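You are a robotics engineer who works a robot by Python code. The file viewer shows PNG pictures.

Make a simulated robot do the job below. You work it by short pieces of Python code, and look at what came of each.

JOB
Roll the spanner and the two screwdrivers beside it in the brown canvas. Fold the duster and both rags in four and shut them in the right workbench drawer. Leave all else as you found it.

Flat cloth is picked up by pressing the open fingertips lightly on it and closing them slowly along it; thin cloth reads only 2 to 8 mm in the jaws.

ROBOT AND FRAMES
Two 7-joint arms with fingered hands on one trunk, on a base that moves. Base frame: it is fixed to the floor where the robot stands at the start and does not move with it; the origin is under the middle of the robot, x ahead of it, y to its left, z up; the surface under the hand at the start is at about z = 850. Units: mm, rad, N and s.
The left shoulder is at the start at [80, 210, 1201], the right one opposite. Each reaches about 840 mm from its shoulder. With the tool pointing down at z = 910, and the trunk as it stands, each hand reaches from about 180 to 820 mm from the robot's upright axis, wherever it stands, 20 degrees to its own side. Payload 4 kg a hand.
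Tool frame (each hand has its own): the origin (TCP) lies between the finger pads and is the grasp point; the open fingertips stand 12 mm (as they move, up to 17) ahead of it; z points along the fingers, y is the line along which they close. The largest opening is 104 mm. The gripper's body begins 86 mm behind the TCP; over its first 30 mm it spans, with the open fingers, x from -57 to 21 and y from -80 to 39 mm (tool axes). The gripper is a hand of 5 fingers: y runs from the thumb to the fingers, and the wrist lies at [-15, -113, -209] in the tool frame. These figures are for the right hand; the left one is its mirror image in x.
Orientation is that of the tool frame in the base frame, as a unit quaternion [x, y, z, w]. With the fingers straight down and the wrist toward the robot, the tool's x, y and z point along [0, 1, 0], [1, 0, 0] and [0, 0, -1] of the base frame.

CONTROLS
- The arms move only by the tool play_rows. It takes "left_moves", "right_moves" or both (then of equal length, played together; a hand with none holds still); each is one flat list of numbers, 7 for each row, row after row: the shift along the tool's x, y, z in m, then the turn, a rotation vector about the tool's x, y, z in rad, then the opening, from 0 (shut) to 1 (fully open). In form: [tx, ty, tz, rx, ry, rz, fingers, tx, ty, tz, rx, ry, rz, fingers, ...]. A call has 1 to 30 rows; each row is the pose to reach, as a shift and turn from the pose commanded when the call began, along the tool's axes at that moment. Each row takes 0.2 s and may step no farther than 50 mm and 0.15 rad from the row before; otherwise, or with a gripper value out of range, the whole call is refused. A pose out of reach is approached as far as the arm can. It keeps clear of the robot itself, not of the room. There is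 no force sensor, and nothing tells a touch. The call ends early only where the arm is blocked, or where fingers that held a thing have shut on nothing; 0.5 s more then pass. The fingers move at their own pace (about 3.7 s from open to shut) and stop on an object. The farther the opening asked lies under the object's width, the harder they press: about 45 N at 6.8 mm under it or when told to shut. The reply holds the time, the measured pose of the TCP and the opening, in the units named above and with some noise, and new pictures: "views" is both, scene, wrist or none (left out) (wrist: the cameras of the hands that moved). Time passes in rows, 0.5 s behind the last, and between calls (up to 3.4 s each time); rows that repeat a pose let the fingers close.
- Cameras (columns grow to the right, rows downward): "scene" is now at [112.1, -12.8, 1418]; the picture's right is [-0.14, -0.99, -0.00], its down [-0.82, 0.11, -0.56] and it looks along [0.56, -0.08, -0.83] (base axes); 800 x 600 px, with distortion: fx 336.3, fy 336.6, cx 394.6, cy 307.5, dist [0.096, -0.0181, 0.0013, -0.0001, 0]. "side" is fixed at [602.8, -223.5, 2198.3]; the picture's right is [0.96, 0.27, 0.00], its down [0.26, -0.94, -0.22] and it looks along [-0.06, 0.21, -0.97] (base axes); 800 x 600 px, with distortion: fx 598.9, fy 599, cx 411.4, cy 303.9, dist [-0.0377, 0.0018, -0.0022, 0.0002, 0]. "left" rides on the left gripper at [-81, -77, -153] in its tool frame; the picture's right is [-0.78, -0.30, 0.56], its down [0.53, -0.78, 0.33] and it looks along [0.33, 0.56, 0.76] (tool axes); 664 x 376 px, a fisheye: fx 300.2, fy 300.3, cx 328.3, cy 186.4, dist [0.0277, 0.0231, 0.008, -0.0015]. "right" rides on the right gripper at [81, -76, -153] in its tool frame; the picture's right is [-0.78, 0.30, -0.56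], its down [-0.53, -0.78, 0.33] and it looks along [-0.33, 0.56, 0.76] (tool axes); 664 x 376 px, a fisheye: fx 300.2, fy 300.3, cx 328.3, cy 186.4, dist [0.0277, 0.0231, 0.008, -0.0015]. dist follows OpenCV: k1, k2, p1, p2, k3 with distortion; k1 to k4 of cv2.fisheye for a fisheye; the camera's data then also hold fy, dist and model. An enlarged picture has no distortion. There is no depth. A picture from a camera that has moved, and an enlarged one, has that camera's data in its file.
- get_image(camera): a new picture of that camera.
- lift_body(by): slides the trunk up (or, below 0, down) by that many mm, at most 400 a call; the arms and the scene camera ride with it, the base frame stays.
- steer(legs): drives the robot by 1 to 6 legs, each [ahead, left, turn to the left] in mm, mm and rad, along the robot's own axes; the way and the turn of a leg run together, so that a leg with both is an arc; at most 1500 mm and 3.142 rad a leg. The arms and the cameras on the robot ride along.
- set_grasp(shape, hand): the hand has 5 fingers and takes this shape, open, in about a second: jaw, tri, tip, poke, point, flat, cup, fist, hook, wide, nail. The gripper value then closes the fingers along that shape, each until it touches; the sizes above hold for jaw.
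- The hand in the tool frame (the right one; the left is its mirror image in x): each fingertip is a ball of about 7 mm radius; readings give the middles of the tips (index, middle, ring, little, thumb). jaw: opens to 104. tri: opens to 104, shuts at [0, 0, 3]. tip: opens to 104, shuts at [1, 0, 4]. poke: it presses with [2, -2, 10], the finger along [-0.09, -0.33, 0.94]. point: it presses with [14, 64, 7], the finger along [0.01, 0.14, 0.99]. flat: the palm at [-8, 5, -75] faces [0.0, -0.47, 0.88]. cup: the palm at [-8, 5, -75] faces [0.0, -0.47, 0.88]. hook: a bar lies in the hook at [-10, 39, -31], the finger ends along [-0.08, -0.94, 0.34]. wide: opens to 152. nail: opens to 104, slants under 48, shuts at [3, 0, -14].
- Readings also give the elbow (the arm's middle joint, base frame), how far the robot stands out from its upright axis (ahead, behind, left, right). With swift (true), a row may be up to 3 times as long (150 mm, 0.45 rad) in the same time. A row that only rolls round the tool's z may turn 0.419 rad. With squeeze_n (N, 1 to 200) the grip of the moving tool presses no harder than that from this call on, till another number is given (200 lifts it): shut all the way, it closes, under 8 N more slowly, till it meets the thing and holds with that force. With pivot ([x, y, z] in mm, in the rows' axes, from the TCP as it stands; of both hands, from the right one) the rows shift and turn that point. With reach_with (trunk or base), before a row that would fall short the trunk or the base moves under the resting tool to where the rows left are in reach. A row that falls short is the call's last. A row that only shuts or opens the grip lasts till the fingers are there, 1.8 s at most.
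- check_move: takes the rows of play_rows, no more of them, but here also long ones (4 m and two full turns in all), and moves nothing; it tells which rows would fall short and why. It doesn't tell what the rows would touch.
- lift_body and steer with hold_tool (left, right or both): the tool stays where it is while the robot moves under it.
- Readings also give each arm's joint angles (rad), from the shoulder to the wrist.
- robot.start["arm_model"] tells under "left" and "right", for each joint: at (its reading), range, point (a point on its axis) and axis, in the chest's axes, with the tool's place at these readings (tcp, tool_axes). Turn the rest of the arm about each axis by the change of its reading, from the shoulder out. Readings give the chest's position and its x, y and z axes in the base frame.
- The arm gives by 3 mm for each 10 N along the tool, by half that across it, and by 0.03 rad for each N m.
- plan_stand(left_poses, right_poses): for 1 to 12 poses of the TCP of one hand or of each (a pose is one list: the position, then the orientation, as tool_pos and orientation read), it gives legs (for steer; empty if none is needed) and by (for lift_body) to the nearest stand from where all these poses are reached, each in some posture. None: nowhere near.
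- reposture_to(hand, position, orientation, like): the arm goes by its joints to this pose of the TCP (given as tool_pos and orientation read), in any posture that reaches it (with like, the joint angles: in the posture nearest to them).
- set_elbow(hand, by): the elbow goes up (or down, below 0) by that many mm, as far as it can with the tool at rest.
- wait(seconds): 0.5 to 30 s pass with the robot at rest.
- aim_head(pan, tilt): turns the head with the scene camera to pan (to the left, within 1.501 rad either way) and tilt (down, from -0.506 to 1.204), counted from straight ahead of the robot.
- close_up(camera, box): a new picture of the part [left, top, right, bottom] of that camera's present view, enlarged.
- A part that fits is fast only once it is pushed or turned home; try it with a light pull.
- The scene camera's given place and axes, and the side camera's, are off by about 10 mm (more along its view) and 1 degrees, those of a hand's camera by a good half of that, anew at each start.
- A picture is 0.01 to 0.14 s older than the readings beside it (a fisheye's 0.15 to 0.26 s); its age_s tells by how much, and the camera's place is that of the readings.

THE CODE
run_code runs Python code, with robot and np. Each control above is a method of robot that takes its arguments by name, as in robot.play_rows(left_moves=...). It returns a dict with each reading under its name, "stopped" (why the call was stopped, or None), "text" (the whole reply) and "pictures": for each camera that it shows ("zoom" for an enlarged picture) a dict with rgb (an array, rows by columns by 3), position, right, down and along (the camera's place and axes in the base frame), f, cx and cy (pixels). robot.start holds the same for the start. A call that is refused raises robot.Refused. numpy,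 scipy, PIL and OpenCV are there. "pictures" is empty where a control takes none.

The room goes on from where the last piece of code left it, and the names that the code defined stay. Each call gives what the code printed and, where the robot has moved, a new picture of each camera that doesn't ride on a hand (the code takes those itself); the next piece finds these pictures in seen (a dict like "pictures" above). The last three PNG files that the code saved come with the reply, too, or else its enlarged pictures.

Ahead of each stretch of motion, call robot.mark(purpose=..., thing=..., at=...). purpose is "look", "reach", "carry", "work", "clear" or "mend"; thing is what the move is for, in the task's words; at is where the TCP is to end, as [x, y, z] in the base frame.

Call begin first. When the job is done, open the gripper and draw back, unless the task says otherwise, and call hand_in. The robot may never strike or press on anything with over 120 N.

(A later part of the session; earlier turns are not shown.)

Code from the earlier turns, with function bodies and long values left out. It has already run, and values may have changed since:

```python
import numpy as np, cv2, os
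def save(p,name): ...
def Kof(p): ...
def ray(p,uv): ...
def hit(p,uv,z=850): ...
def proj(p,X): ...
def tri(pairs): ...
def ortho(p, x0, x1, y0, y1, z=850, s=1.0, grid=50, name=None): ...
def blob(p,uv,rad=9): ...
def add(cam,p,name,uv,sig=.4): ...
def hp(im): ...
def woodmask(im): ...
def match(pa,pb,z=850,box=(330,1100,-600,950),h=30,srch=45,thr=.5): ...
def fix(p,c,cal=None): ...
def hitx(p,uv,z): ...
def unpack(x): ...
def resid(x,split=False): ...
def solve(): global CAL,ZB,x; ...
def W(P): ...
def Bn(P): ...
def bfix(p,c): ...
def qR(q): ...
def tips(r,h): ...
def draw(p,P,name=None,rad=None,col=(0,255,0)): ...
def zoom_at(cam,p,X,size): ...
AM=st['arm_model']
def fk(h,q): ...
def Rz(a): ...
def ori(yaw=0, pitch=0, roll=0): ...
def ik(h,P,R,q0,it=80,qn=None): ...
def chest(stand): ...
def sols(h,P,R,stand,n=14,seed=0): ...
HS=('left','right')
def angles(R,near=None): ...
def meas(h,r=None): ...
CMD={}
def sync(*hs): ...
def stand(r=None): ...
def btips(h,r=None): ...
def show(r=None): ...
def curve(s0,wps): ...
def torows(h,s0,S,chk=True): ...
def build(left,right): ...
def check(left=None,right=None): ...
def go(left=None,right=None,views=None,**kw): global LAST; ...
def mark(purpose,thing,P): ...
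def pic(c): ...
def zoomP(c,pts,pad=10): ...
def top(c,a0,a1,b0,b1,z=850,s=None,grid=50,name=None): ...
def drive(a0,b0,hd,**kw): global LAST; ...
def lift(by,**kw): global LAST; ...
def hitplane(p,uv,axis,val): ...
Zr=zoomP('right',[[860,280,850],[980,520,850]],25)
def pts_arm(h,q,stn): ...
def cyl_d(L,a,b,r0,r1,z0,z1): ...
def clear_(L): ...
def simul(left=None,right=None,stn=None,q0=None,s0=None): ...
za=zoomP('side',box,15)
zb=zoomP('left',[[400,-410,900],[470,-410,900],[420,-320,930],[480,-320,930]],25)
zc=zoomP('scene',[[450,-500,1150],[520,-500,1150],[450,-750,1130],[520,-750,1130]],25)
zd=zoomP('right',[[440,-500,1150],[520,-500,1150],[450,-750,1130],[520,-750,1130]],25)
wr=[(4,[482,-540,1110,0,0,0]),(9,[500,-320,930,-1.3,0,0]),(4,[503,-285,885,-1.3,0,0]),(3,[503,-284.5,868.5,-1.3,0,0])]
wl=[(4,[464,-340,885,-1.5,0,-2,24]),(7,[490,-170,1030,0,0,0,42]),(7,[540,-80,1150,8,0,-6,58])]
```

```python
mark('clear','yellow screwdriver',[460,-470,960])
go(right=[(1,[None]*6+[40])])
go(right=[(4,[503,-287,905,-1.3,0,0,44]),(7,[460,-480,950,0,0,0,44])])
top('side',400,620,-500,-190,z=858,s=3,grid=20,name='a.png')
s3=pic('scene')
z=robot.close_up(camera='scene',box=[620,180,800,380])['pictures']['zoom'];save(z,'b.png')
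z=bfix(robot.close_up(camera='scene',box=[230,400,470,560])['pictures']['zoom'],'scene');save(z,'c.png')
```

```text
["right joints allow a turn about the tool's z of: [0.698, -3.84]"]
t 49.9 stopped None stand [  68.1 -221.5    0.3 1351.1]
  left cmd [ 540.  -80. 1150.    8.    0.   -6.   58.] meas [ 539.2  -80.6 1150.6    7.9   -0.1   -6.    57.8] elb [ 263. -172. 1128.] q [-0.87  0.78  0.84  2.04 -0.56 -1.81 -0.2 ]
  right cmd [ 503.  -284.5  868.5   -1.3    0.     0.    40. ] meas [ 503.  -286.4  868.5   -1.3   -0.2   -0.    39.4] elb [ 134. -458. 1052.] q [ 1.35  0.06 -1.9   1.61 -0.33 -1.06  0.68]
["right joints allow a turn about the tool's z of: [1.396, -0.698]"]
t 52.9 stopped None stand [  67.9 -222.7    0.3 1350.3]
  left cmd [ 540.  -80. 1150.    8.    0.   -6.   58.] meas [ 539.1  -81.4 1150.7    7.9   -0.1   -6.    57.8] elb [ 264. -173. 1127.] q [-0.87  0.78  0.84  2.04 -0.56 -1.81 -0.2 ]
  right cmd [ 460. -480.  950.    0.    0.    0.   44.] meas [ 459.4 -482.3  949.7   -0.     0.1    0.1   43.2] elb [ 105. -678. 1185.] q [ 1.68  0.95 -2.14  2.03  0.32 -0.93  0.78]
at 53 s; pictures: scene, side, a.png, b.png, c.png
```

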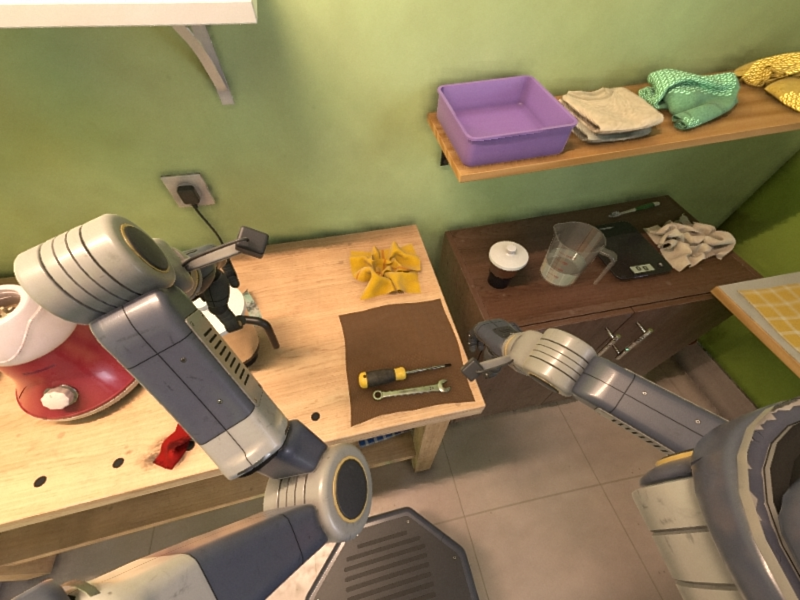

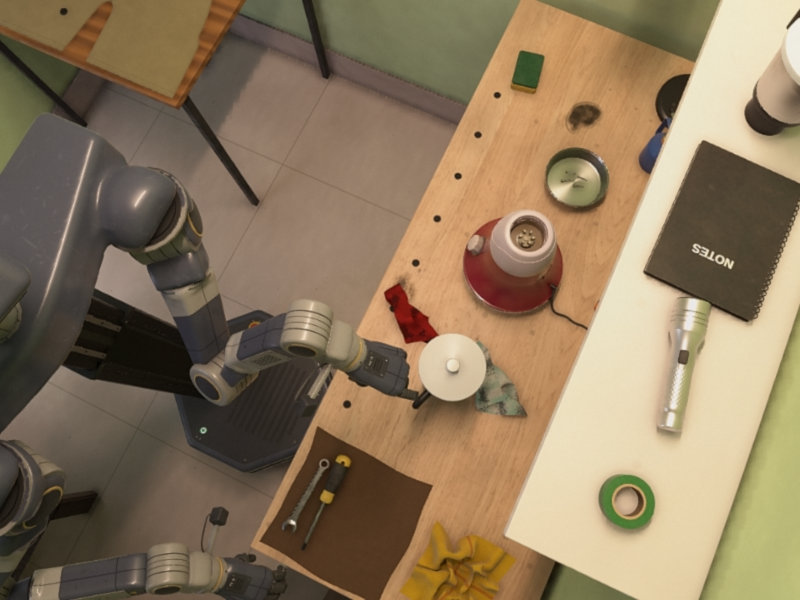

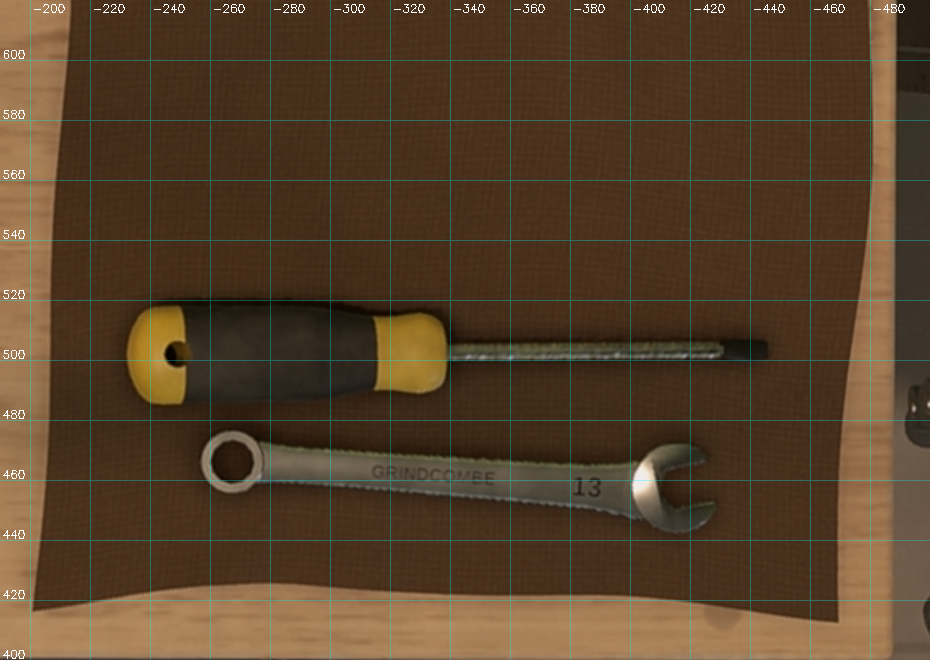

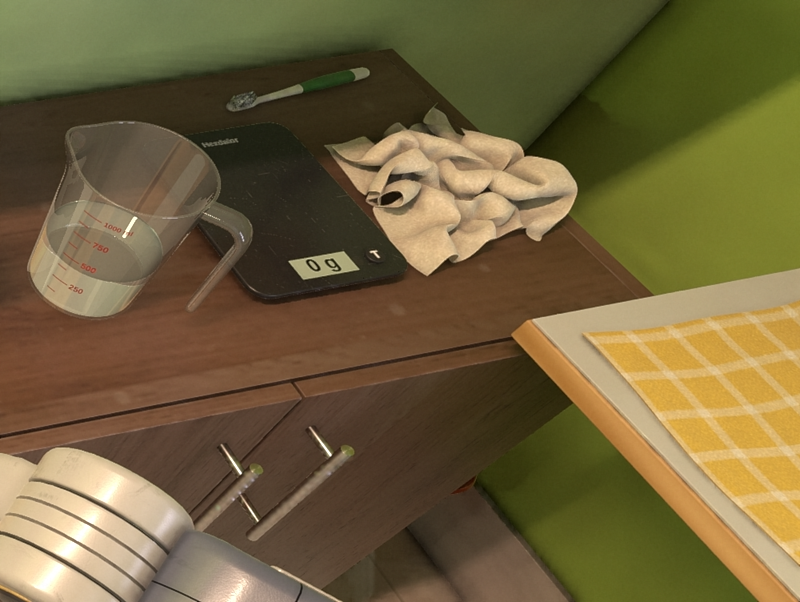

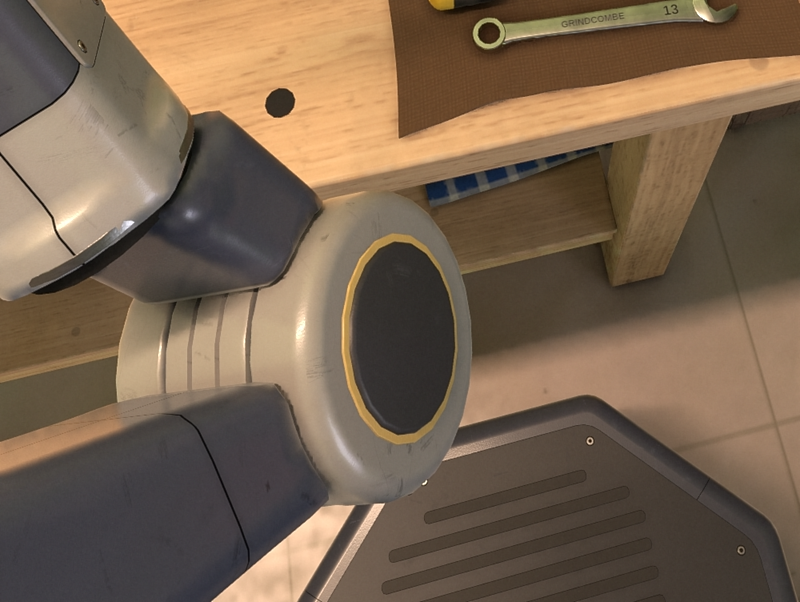

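```python
leg=hit(z,[(612,287),(665,274)],0);print(leg,hitplane(z,[(615,232),(612,240)],1,leg[0,1]))
for zz_ in(750,850,950): print(zz_,hit(s3,[(712,290),(799,375)],zz_))
print('orange',top('scene',840,970,260,510,z=865,s=4,grid=10,name='a.png') and '')
def allsols(h,P,R,stn,n=30):
    out=[]
    for mg,q,e,w in sols(h,P,R,stn,n=n):
        c=clear_(pts_arm(h,q,stn));out.append((mg,e,int(c['mixer']),int(c['oil']),int(c['wall'])))
    return out
for stn in[(130,480,-35,1350),(140,500,-35,1300),(140,540,-40,1350),(150,450,-25,1280)]:
    for ro in(0,-12):
        o=allsols('left',[884,332,867],ori(-18.5,0,ro),stn,12)
        print(stn,ro,len(o),[(t[0],t[2]) for t in o[:8]],o[0][1:] if o else None)
```

```text
[[ 441.2 -388.3    0. ]
 [ 441.2 -457.2    0. ]] [[ 465.7 -388.3  186.8]
 [ 468.5 -388.3  134.2]]
750 [[  624.  -1292.3   750. ]
 [  354.1 -1288.7   750. ]]
850 [[  570.9 -1163.4   850. ]
 [  334.1 -1160.3   850. ]]
950 [[  517.8 -1034.6   950. ]
 [  314.  -1031.9   950. ]]
orange 
(130, 480, -35, 1350) 0 12 [(0.28, -3), (0.28, -4), (0.28, -2), (0.28, -3), (0.28, -5), (0.28, -2), (0.28, -1), (0.28, -3)] (array([ 508.,  455., 1178.]), -3, 175, 51)
(130, 480, -35, 1350) -12 12 [(0.28, 21), (0.28, 23), (0.28, 21), (0.28, 24), (0.28, 23), (0.28, 21), (0.28, 32), (0.28, 23)] (array([ 519.,  470., 1178.]), 21, 137, 50)
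(140, 500, -35, 1300) 0 12 [(0.53, -14), (0.53, -12), (0.53, -14), (0.53, -11), (0.53, -19), (0.53, -15), (0.53, -15), (0.53, -14)] (array([ 492.,  446., 1130.]), -14, 177, 50)
(140, 500, -35, 1300) -12 12 [(0.55, 14), (0.55, 18), (0.55, 10), (0.55, 13), (0.55, 10), (0.55, 10), (0.55, 11), (0.55, 15)] (array([ 502.,  456., 1129.]), 14, 134, 50)
(140, 540, -40, 1350) 0 12 [(0.25, 3), (0.25, 1), (0.25, 1), (0.25, 1), (0.25, 3), (0.25, 4), (0.25, 2), (0.25, 2)] (array([ 518.,  484., 1181.]), 3, 178, 50)
(140, 540, -40, 1350) -12 12 [(0.29, 33), (0.29, 35), (0.29, 31), (0.29, 32), (0.29, 31), (0.29, 32), (0.29, 40), (0.29, 31)] (array([ 523.,  493., 1177.]), 33, 134, 46)
(150, 450, -25, 1280) 0 12 [(0.57, -20), (0.57, -19), (0.57, -23), (0.57, -18), (0.57, -25), (0.57, -24), (0.57, -23), (0.57, -20)] (array([ 487.,  432., 1114.]), -20, 178, 50)
(150, 450, -25, 1280) -12 12 [(0.57, 7), (0.57, 10), (0.57, 1), (0.57, 8), (0.57, 4), (0.57, 1), (0.57, 5), (0.57, 8)] (array([ 499.,  443., 1115.]), 7, 135, 49)
at 53 s; pictures: a.png
```

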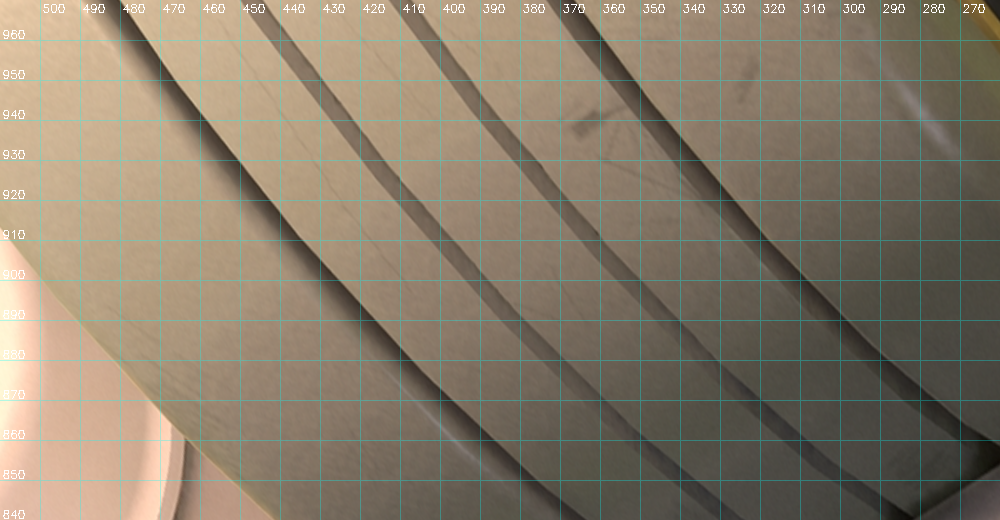

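```python
for stn in[(155,560,-40,1330),(160,600,-45,1330),(160,560,-45,1350)]:
    for pi,ro in((0,-15),(-6,-15),(0,-20)):
        o=allsols('left',[884,335,867],ori(-18.5,pi,ro),stn,12)
        print(stn,pi,ro,len(o),[(t[0],t[2]) for t in o[:8]],o[0][1:] if o else None)
p=top('side',560,760,190,430,z=1093,s=3.5,grid=20,name='a.png')
ortho(Zr,840,970,260,510,z=864,s=4,grid=10,name='b.png');
```

```text
(155, 560, -40, 1330) 0 -15 12 [(0.47, 40), (0.47, 41), (0.47, 32), (0.47, 38), (0.47, 34), (0.47, 33), (0.47, 35), (0.47, 36)] (array([ 517.,  495., 1153.]), 40, 119, 50)
(155, 560, -40, 1330) -6 -15 12 [(0.3, 48), (0.3, 49), (0.3, 46), (0.3, 48), (0.3, 45), (0.3, 46), (0.3, 55), (0.3, 43)] (array([ 543.,  506., 1170.]), 48, 119, 44)
(155, 560, -40, 1330) 0 -20 12 [(0.46, 50), (0.46, 51), (0.46, 45), (0.46, 53), (0.46, 47), (0.46, 45), (0.46, 49), (0.46, 51)] (array([ 522.,  501., 1152.]), 50, 104, 49)
(160, 600, -45, 1330) 0 -15 12 [(0.48, 43), (0.48, 44), (0.48, 37), (0.48, 45), (0.48, 39), (0.48, 38), (0.48, 40), (0.48, 43)] (array([ 520.,  508., 1152.]), 43, 122, 52)
(160, 600, -45, 1330) -6 -15 12 [(0.32, 50), (0.32, 51), (0.32, 48), (0.32, 50), (0.32, 48), (0.32, 58), (0.32, 49), (0.32, 50)] (array([ 547.,  517., 1169.]), 50, 121, 48)
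(160, 600, -45, 1330) 0 -20 12 [(0.48, 52), (0.48, 52), (0.48, 51), (0.48, 54), (0.48, 51), (0.48, 52), (0.48, 54), (0.48, 51)] (array([ 524.,  513., 1151.]), 52, 105, 49)
(160, 560, -45, 1350) 0 -15 12 [(0.55, 35), (0.55, 36), (0.55, 30), (0.55, 35), (0.55, 29), (0.55, 31), (0.55, 33), (0.55, 36)] (array([ 515.,  480., 1158.]), 35, 118, 46)
(160, 560, -45, 1350) -6 -15 12 [(0.41, 38), (0.41, 42), (0.41, 38), (0.41, 38), (0.41, 38), (0.41, 38), (0.41, 37), (0.41, 39)] (array([ 540.,  486., 1173.]), 38, 122, 45)
(160, 560, -45, 1350) 0 -20 12 [(0.54, 47), (0.54, 48), (0.54, 40), (0.54, 47), (0.54, 40), (0.54, 40), (0.54, 44), (0.54, 44)] (array([ 522.,  486., 1157.]), 47, 100, 48)
at 53 s; pictures: a.png, b.png
```

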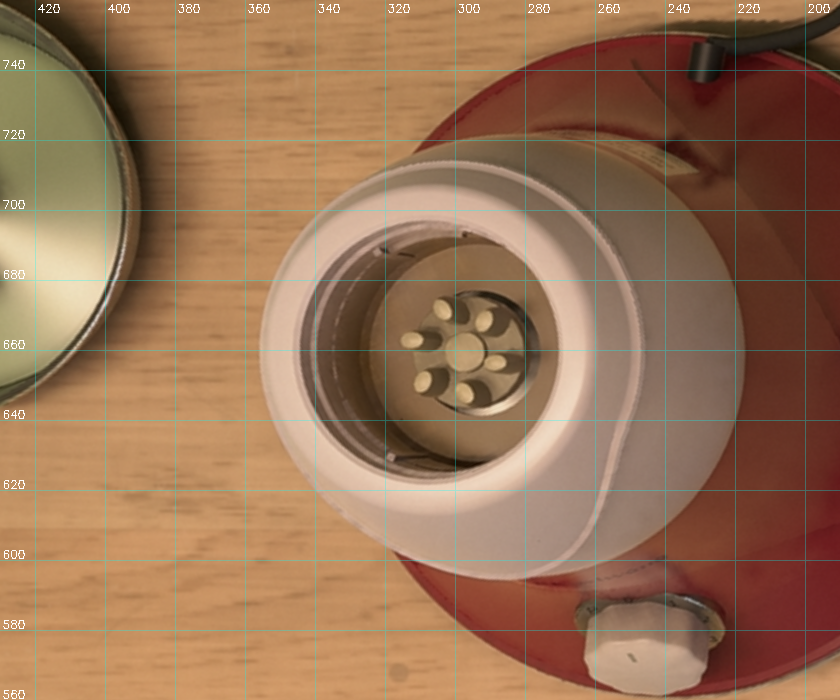

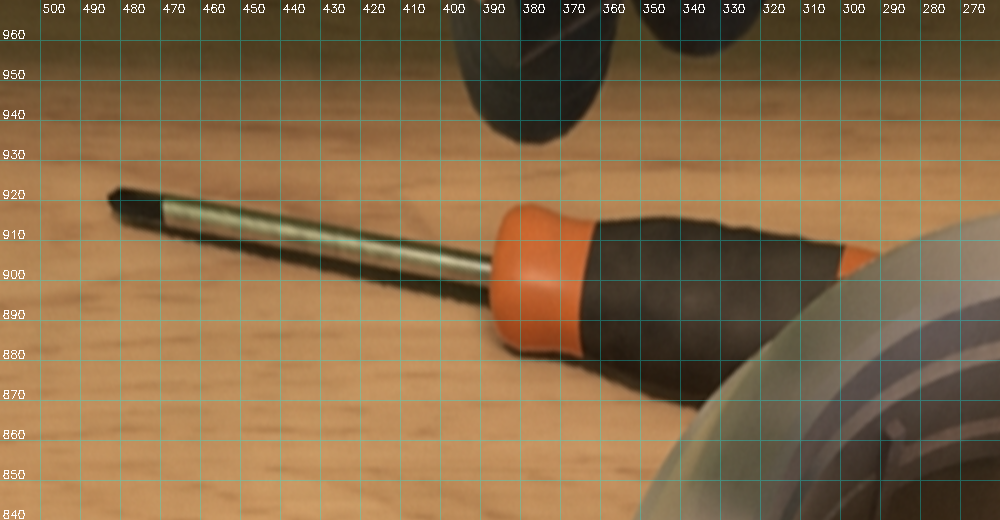

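```python
mark('reach','orange screwdriver',[888,335,867])
drive(150,560,-42)
LAST=robot.set_grasp(shape='tri',hand='left');CMD['left'][6]=104;print(LAST['left_fingertips'])
LAST=robot.aim_head(pan=0.35,tilt=0.85)
top('left',840,970,260,510,z=864,s=4,grid=10,name='a.png');top('scene',840,970,260,510,z=864,s=4,grid=10,name='b.png');
```

```text
t 57.4 stopped None stand [ 146.2  556.6  -42.7 1350.3]
  left cmd [ 588.1  340.  1150.7  -34.9   -0.2   -5.9   58. ] meas [ 588.1  340.  1150.7  -34.9   -0.2   -5.9   57.8] elb [ 325.  462. 1128.] q [-0.87  0.78  0.84  2.04 -0.56 -1.81 -0.2 ]
  right cmd [257.9 100.8 949.2 -42.8   0.1   0.2  44. ] meas [257.9 100.8 949.2 -42.8   0.1   0.2  43.2] elb [-134.  199. 1184.] q [ 1.68  0.95 -2.14  2.03  0.32 -0.93  0.78]
1184.0]
trunk travel left (down, up): [-725.0, 115.0]
robot x, y, heading: [232.0, 531.6, -0.901]
stands out: [540.0, 270.0, 300.0, 540.0]
chest position: [230.4, 527.3, 1350.3]
chest axes: [[0.6257, -0.7801, -0.0021], [0.7801, 0.6257, 0.0023], [-0.0005, -0.003, 1.0]]
head pan, tilt: [-0.201, 0.948]
[[-7.4, 57.4, 3.5], [9.1, 55.1, 3.7], [25.3, -7.0, -55.7], [37.0, -7.6, -62.1], [-1.4, -59.5, 2.0]]
at 60 s; pictures: scene, side, a.png, b.png
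```

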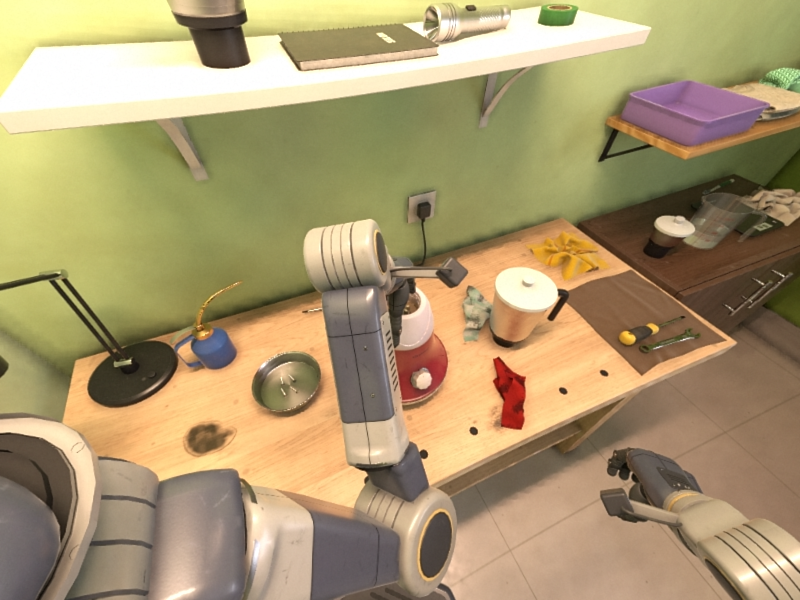

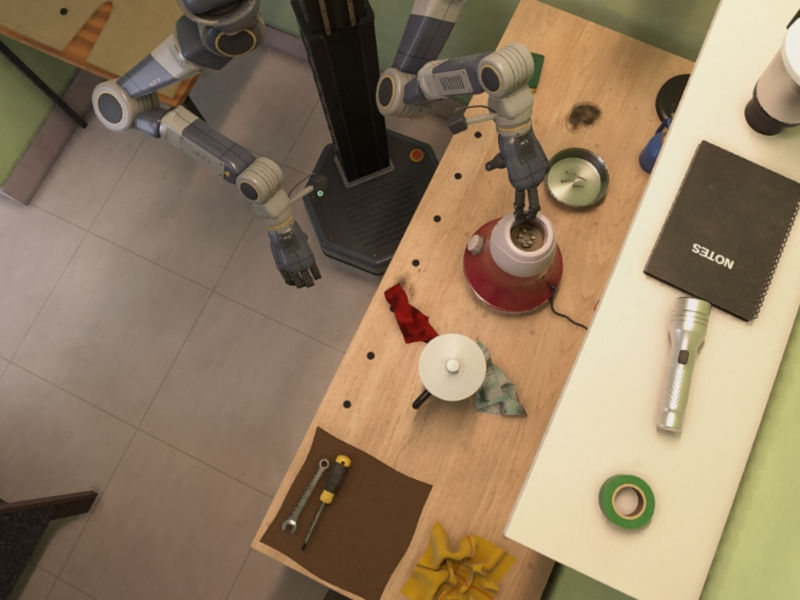

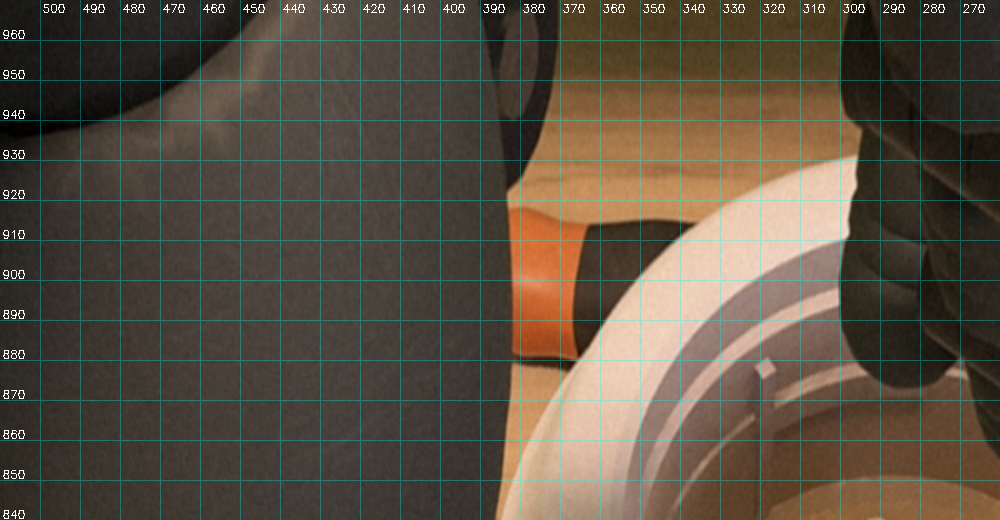

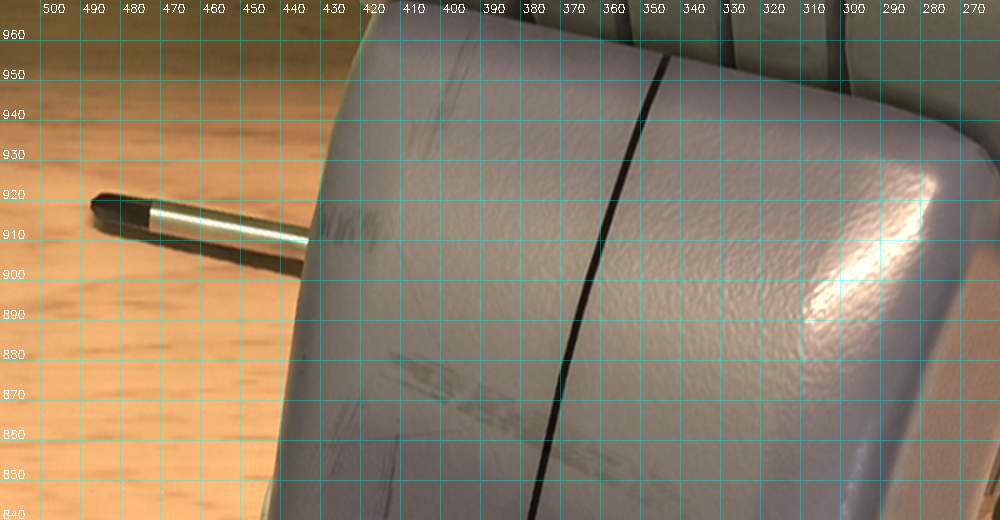

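```python
def simul(left=None,right=None,stn=None,q0=None,quiet=False):
    stn=stn or stand();C,n=build(left,right);c,Rc=chest(stn);LL={};res=1e9
    for h in HS:
        q=np.array((q0 or {}).get(h,LAST[h+'_joint angles']));LL[h]=[];worst={};em=0;lo,hi=np.array(AM[h]['range']).T;mg=9
        for s in (C[h] if h in C else [None]*n):
            if s is not None:
                q,e=ik(h,Rc.T@(s[:3]-c),Rc.T@ori(*s[3:6]),q);em=max(em,e)
            mg=min(mg,np.minimum(q-lo,hi-q).min())
            L=pts_arm(h,q,stn);LL[h].append(L)
            for k,v in clear_(L).items(): worst[k]=min(worst.get(k,1e9),v)
        res=min(res,min(worst.values()))
        if not quiet: print(h,'err',round(em,3),'margin',round(mg,2),{k:int(v) for k,v in worst.items() if v<120},'q',q.round(2),'elb',L[5,:3].round())
    aa=min((np.linalg.norm(A[:,None,:3]-B[None,:,:3],axis=2)-A[:,None,3]-B[None,:,3]).min() for A,B in zip(LL['left'],LL['right']))
    if not quiet: print('arm-arm',int(aa))
    return min(res,aa)
def check(left=None,right=None):
    C,n=build(left,right);idx=np.unique(np.linspace(0,n-1,min(n,30)).round().astype(int))
    for h in C: torows(h,CMD[h],C[h])
    t=robot.check_move(**{h+'_moves':torows(h,CMD[h],C[h][idx],False) for h in C})['text']
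    ok=t.startswith('every row is in reach');print(n,'rows','in reach' if ok else t);return ok
def safe(left=None,right=None,m=15,**kw):
    c=simul(left,right);ok=check(left,right)
    if c>=m and ok: return go(left,right,**kw)
    raise RuntimeError('not played: clearance %d reach %s'%(c,ok))
wl=[(6,[745,405,1140,-25,0,-12,75]),(6,[868,385,1030,-17,0,-16,56]),(6,[888,336,918,-15.5,0,-16,52])]
safe(wl,m=25)
print(btips('left'))
p=top('left',820,970,260,460,z=865,s=4.5,grid=10,name='a.png');draw(p,btips('left'),'b.png',rad=7);
```

```text
left err 0.0 margin 0.21 {'mixer': 40, 'wall': 46, 'shelf': 38, 'bench': 95} q [-0.03  0.94  1.04  0.65 -0.41 -0.74 -0.18] elb [ 505.  482. 1167.]
right err 0 margin 0.19 {} q [ 1.68  0.95 -2.14  2.03  0.32 -0.93  0.78] elb [-137.  200. 1185.]
arm-arm 177
18 rows in reach
["left joints allow a turn about the tool's z of: [0.698, -0.873]"]
t 63.6 stopped None stand [ 148.5  558.1  -42.7 1350.9]
  left cmd [888.  336.  918.  -15.5   0.  -16.   52. ] meas [889.1 337.7 917.5 -15.7   0.1 -16.3  52.1] elb [ 504.  488. 1163.] q [-0.02  0.93  1.01  0.66 -0.36 -0.75 -0.18]
  right cmd [257.9 100.8 949.2 -42.8   0.1   0.2  44. ] meas [259.1 102.6 950.  -42.8   0.1   0.1  43.2] elb [-135.  199. 1185.] q [ 1.68  0.95 -2.14  2.04  0.32 -0.93  0.78]
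[[918.88 320.56 915.32]
 [922.97 335.48 911.21]
 [893.16 377.82 963.91]
 [895.53 390.35 967.08]
 [855.95 345.77 914.8 ]]
at 64 s; pictures: scene, side, a.png, b.png
```

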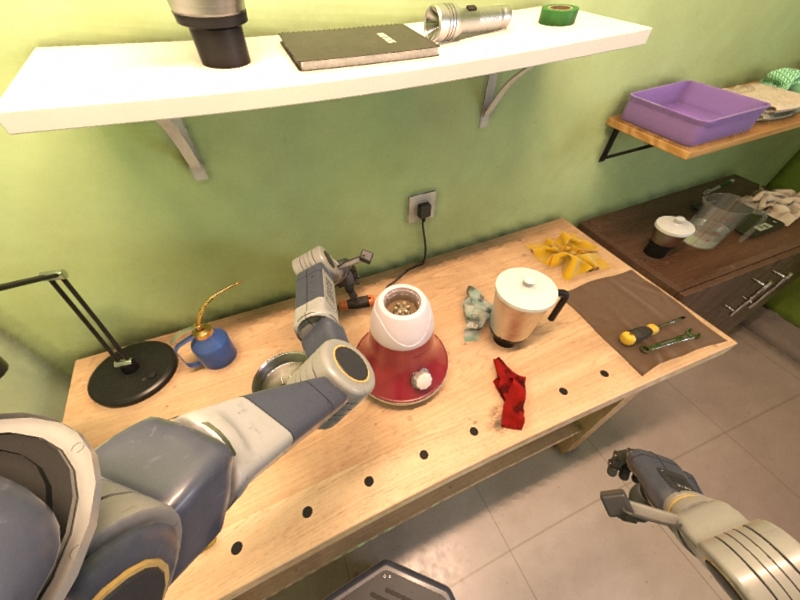

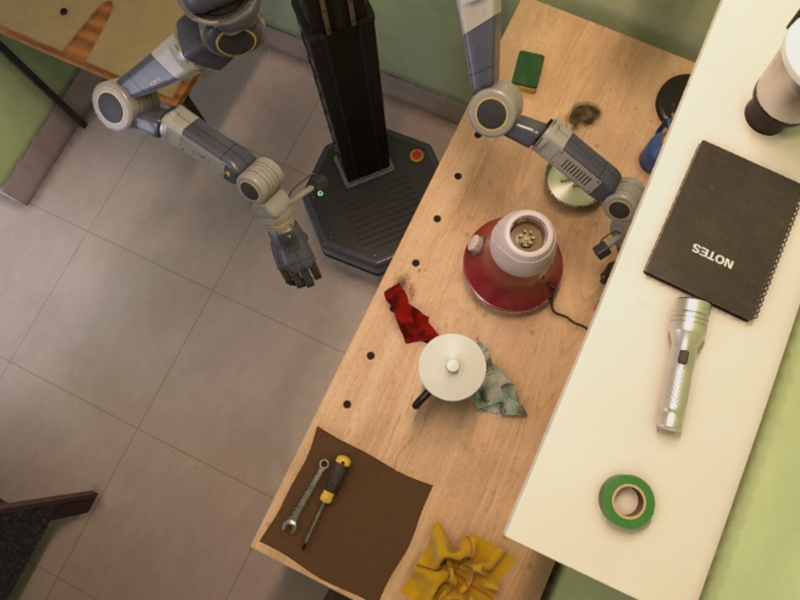

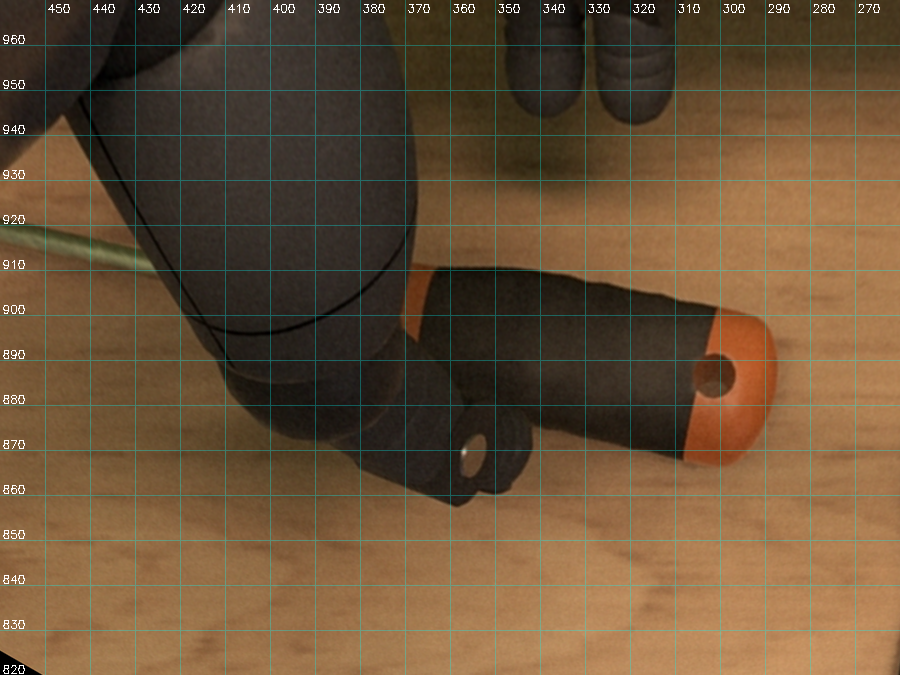

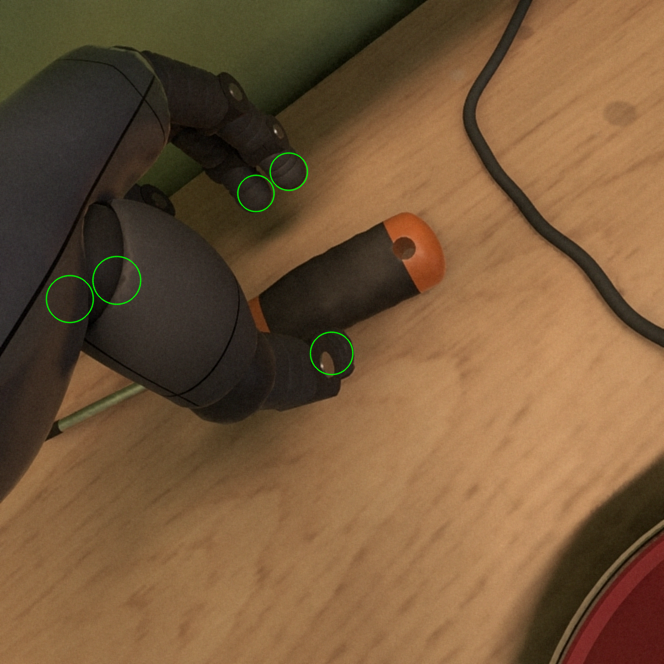

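```python
safe([(6,[891.8,339.5,868.5,-13.5,0,-16,47])],m=20)
go([(1,[None]*6+[0])],squeeze_n=22)
print(btips('left'));save(pic('left'),'a.png')
```

```text
left err 0.0 margin 0.4 {'mixer': 41, 'wall': 43, 'bench': 46} q [ 0.08  0.92  0.99  0.43 -0.44 -0.55 -0.1 ] elb [ 521.  503. 1162.]
right err 0 margin 0.19 {} q [ 1.68  0.95 -2.14  2.04  0.32 -0.93  0.78] elb [-136.  201. 1186.]
arm-arm 296
6 rows in reach
["left joints allow a turn about the tool's z of: [0.524, -0.524]"]
t 65.3 stopped None stand [ 148.4  558.2  -42.7 1350.9]
  left cmd [891.8 339.5 868.5 -13.5   0.  -16.   47. ] meas [893.5 340.7 868.6 -13.8  -0.2 -16.2  47.5] elb [ 522.  506. 1163.] q [ 0.08  0.93  0.98  0.42 -0.41 -0.56 -0.12]
  right cmd [257.9 100.8 949.2 -42.8   0.1   0.2  44. ] meas [259.  102.5 950.  -42.8   0.1   0.1  43.2] elb [-135.  199. 1185.] q [ 1.68  0.95 -2.14  2.04  0.32 -0.93  0.78]
["left joints allow a turn about the tool's z of: [0.524, -0.524]"]
t 67.0 stopped None stand [ 148.4  558.2  -42.7 1350.9]
  left cmd [891.8 339.5 868.5 -13.5   0.  -16.    0. ] meas [893.8 340.8 867.6 -13.4  -0.1 -16.2  25.1] elb [ 522.  506. 1163.] q [ 0.08  0.93  0.98  0.42 -0.42 -0.55 -0.1 ]
  right cmd [257.9 100.8 949.2 -42.8   0.1   0.2  44. ] meas [259.  102.5 950.  -42.8   0.1   0.1  43.2] elb [-135.  199. 1185.] q [ 1.68  0.95 -2.14  2.04  0.32 -0.93  0.78]
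[[909.94 325.69 866.48]
 [913.88 343.58 862.53]
 [896.3  381.45 919.26]
 [898.29 394.16 920.75]
 [872.32 345.6  864.57]]
at 67 s; pictures: scene, side, a.png
```

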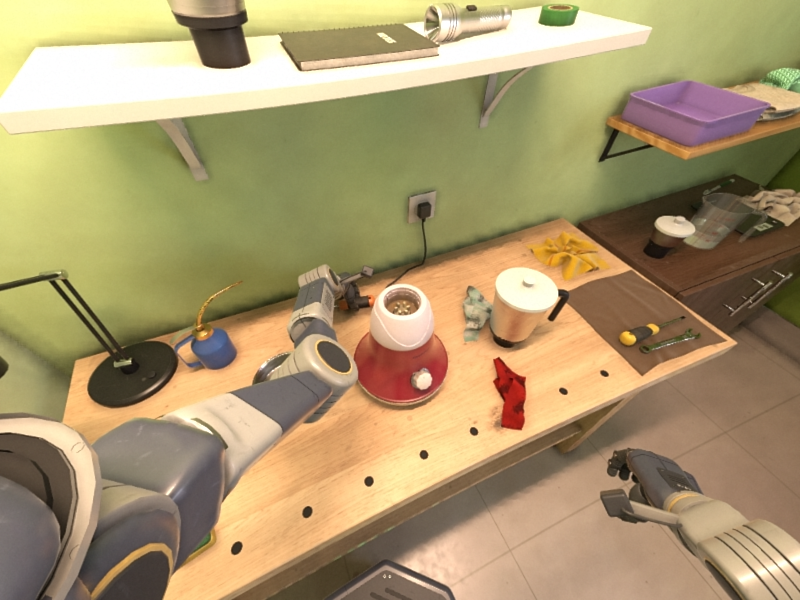

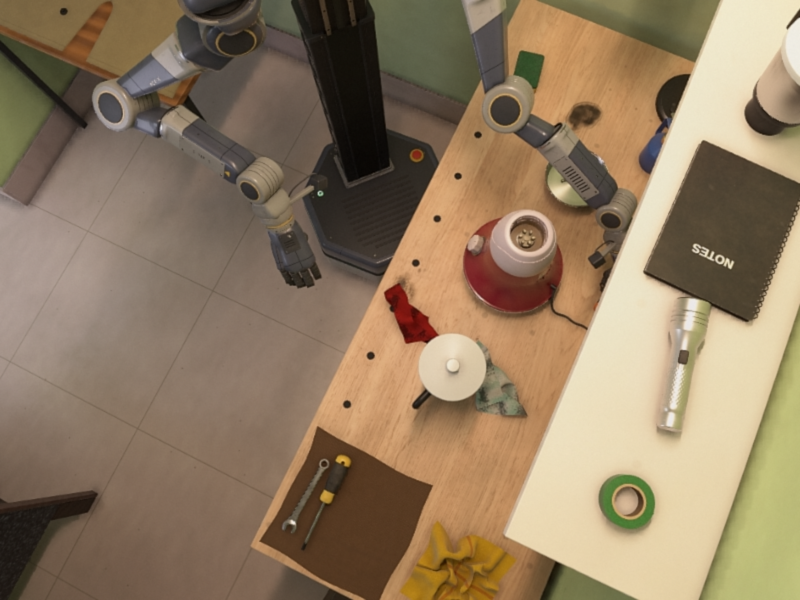

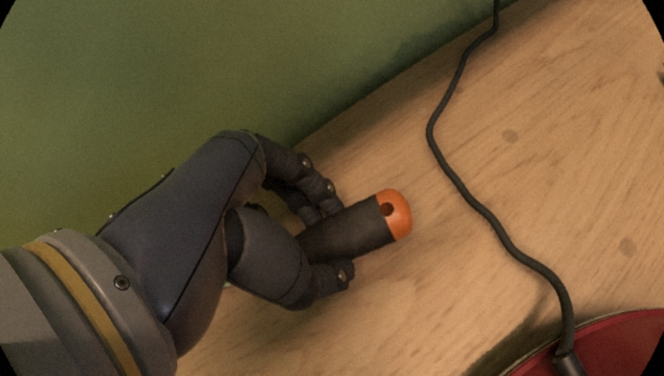

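```python
mark('carry','orange screwdriver',[541,-396,869])
safe([(4,[887,341,930,-14,0,-16]),(5,[858,366,1045,-17,0,-16]),(5,[740,392,1142,-26,0,-16]),(6,[580,340,1158,-38,0,-16])],m=20)
save(pic('left'),'a.png')
for stn in[(60,-341,0,1350),(110,-341,0,1350),(140,-341,0,1350),(110,-341,0,1250),(110,-341,0,1420)]:
    o=[]
    for P,an in[([440,-228,858],(0,0,-12)),([480,-228,930],(0,0,-12)),([550,-265,868],(-10,25,-10)),([560,-265,885],(-10,-55,-10)),([690,-265,885],(-10,-40,-10)),([790,-290,858],(0,0,-10)),([520,-265,890],(0,55,0))]:
        s=sols('left',P,ori(*an),stn,n=6);o.append(s[0][0] if s else None)
    print(stn,o)
```

```text
left err 0.0 margin 0.12 {'mixer': 42, 'wall': 44, 'shelf': 40, 'bench': 56} q [-0.82  0.79  0.92  2.08 -0.35 -1.88 -0.21] elb [ 335.  457. 1131.]
right err 0 margin 0.19 {} q [ 1.68  0.95 -2.14  2.04  0.32 -0.93  0.78] elb [-136.  201. 1186.]
arm-arm 176
20 rows in reach
["left joints allow a turn about the tool's z of: [0.349, -3.491]"]
t 71.5 stopped None stand [ 147.1  558.1  -42.7 1350.3]
  left cmd [ 580.  340. 1158.  -38.    0.  -16.    0.] meas [ 580.7  341.5 1157.8  -37.6    0.1  -16.    23.5] elb [ 328.  451. 1137.] q [-0.84  0.82  0.96  2.09 -0.38 -1.87 -0.24]
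  right cmd [257.9 100.8 949.2 -42.8   0.1   0.2  44. ] meas [258.6 102.1 949.8 -42.8   0.1   0.1  43.2] elb [-134.  199. 1184.] q [ 1.68  0.95 -2.14  2.03  0.32 -0.93  0.78]
(60, -341, 0, 1350) [0.15, 0.39, 0.52, 0.05, None, None, 0.19]
(110, -341, 0, 1350) [None, 0.2, 0.75, 0.54, None, 0.39, 0.22]
(140, -341, 0, 1350) [0.45, 0.08, 0.72, 0.54, 0.33, 0.64, 0.23]
(110, -341, 0, 1250) [0.11, 0.3, 0.54, 0.35, 0.39, 0.78, 0.19]
(110, -341, 0, 1420) [None, 0.13, 0.94, 0.22, None, None, 0.21]
at 72 s; pictures: scene, side, a.png
```

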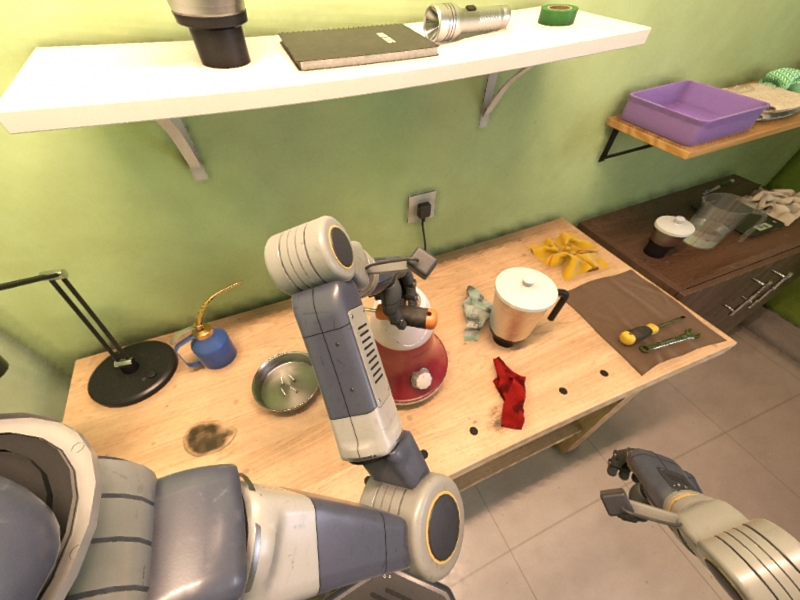

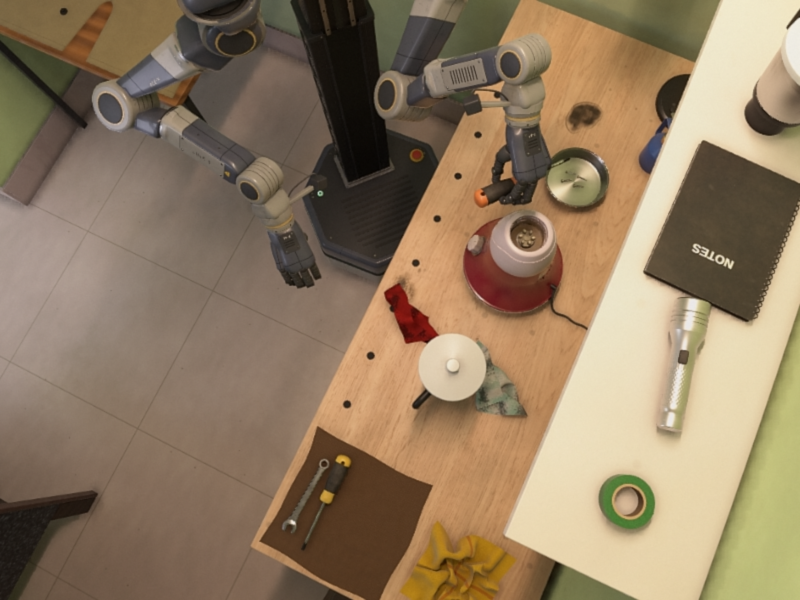

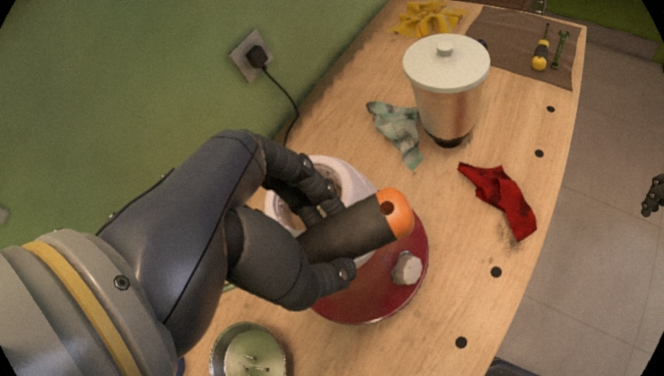

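```python
def ikbest(h,P,R,stn,q0=None,steps=25):
    c,Rc=chest(stn);Pl=Rc.T@(np.array(P,float)-c);Rl=Rc.T@R
    lo,hi=np.array(AM[h]['range']).T
    q,e=ik(h,Pl,Rl,AM[h]['at'] if q0 is None else q0,it=150)
    best=(-1,q)
    for k in range(steps):
        if e<2e-3:
            m=np.minimum(q-lo,hi-q).min()
            if m>best[0]: best=(m,q.copy())
        p,Rr,pts,axs=fk(h,q);J=np.vstack([np.cross(axs,p-pts).T/300,axs.T]);nv=np.linalg.svd(J)[2][-1]
        g=np.exp(-(q-lo)*6)-np.exp(-(hi-q)*6)
        q,e=ik(h,Pl,Rl,q+nv*np.sign(nv@g)*.15*(1-k/steps),it=20)
    return best
tests=[([440,-228,858],(-10,0,-8)),([480,-228,930],(-10,0,-8)),([550,-265,868],(-10,25,-10)),([560,-265,885],(-10,-55,-10)),([640,-265,885],(-10,-40,-10)),([750,-290,858],(-10,0,-8)),([520,-265,890],(-10,55,0)),([541,-396,869],(0,0,-16))]
for stn in[(30,-341,0,1200),(60,-341,0,1200),(90,-341,0,1200),(120,-341,0,1200),(60,-341,0,1270),(90,-341,0,1270),(60,-341,0,1350),(90,-341,0,1350)]:
    print(stn,[round(float(ikbest('left',P,ori(*an),stn)[0]),2) for P,an in tests])
```

```text
(30, -341, 0, 1200) [0.48, 0.52, 0.73, 0.36, 0.05, 0.54, 0.78, 0.74]
(60, -341, 0, 1200) [0.39, 0.41, 0.48, 0.41, 0.49, 0.78, 0.72, 0.7]
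(90, -341, 0, 1200) [0.31, 0.31, 0.38, 0.44, 0.56, 0.96, 0.67, 0.66]
(120, -341, 0, 1200) [0.23, 0.21, 0.48, 0.48, 0.58, 0.93, 0.59, 0.62]
(60, -341, 0, 1270) [0.35, 0.51, 0.4, 0.48, 0.32, 0.6, 0.77, 0.89]
(90, -341, 0, 1270) [0.23, 0.42, 0.76, 0.5, 0.62, 0.82, 0.71, 0.86]
(60, -341, 0, 1350) [0.24, 0.47, 1.03, 0.05, -1.0, 0.19, 0.51, 1.14]
(90, -341, 0, 1350) [0.13, 0.37, 0.93, 0.46, 0.33, 0.52, 0.56, 1.11]
at 72 s; pictures: none, as the robot has not moved
```

```python
drive(72,-341,0)
LAST=robot.aim_head(pan=0.0,tilt=1.05)
zc=zoomP('scene',[[500,-280,1160],[570,-280,1160],[500,-20,1130],[570,-20,1130]],25)
zd=zoomP('side',[[500,-280,1160],[570,-280,1160],[500,-20,1130],[570,-20,1130]],25)
save(zc,'a.png');save(zd,'b.png');top('side',400,620,-500,-190,z=858,s=3,grid=20,name='c.png');
```

```text
t 76.5 stopped None stand [  90.7 -347.7    2.1 1350.3]
  left cmd [ 551.5 -198.7 1158.2    6.1    0.1  -15.9    0. ] meas [ 551.5 -198.7 1158.2    6.1    0.1  -15.9   22.7] elb [ 296. -295. 1137.] q [-0.84  0.82  0.96  2.09 -0.38 -1.88 -0.26]
  right cmd [ 488.1 -595.   949.5    1.5    0.2    0.2   44. ] meas [ 488.1 -595.   949.5    1.5    0.2    0.2   43.2] elb [ 139. -799. 1184.] q [ 1.68  0.95 -2.14  2.04  0.32 -0.93  0.78]
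avel left (down, up): [-725.0, 115.0]
robot x, y, heading: [31.7, -349.7, -0.118]
stands out: [520.0, 270.0, 300.0, 540.0]
chest position: [35.9, -357.5, 1350.3]
chest axes: [[0.9925, -0.1224, -0.0022], [0.1224, 0.9925, 0.0029], [0.0018, -0.0031, 1.0]]
head pan, tilt: [0.349, 0.852]
cut short: leg 1
at 78 s; pictures: scene, side, a.png, b.png, c.png
```

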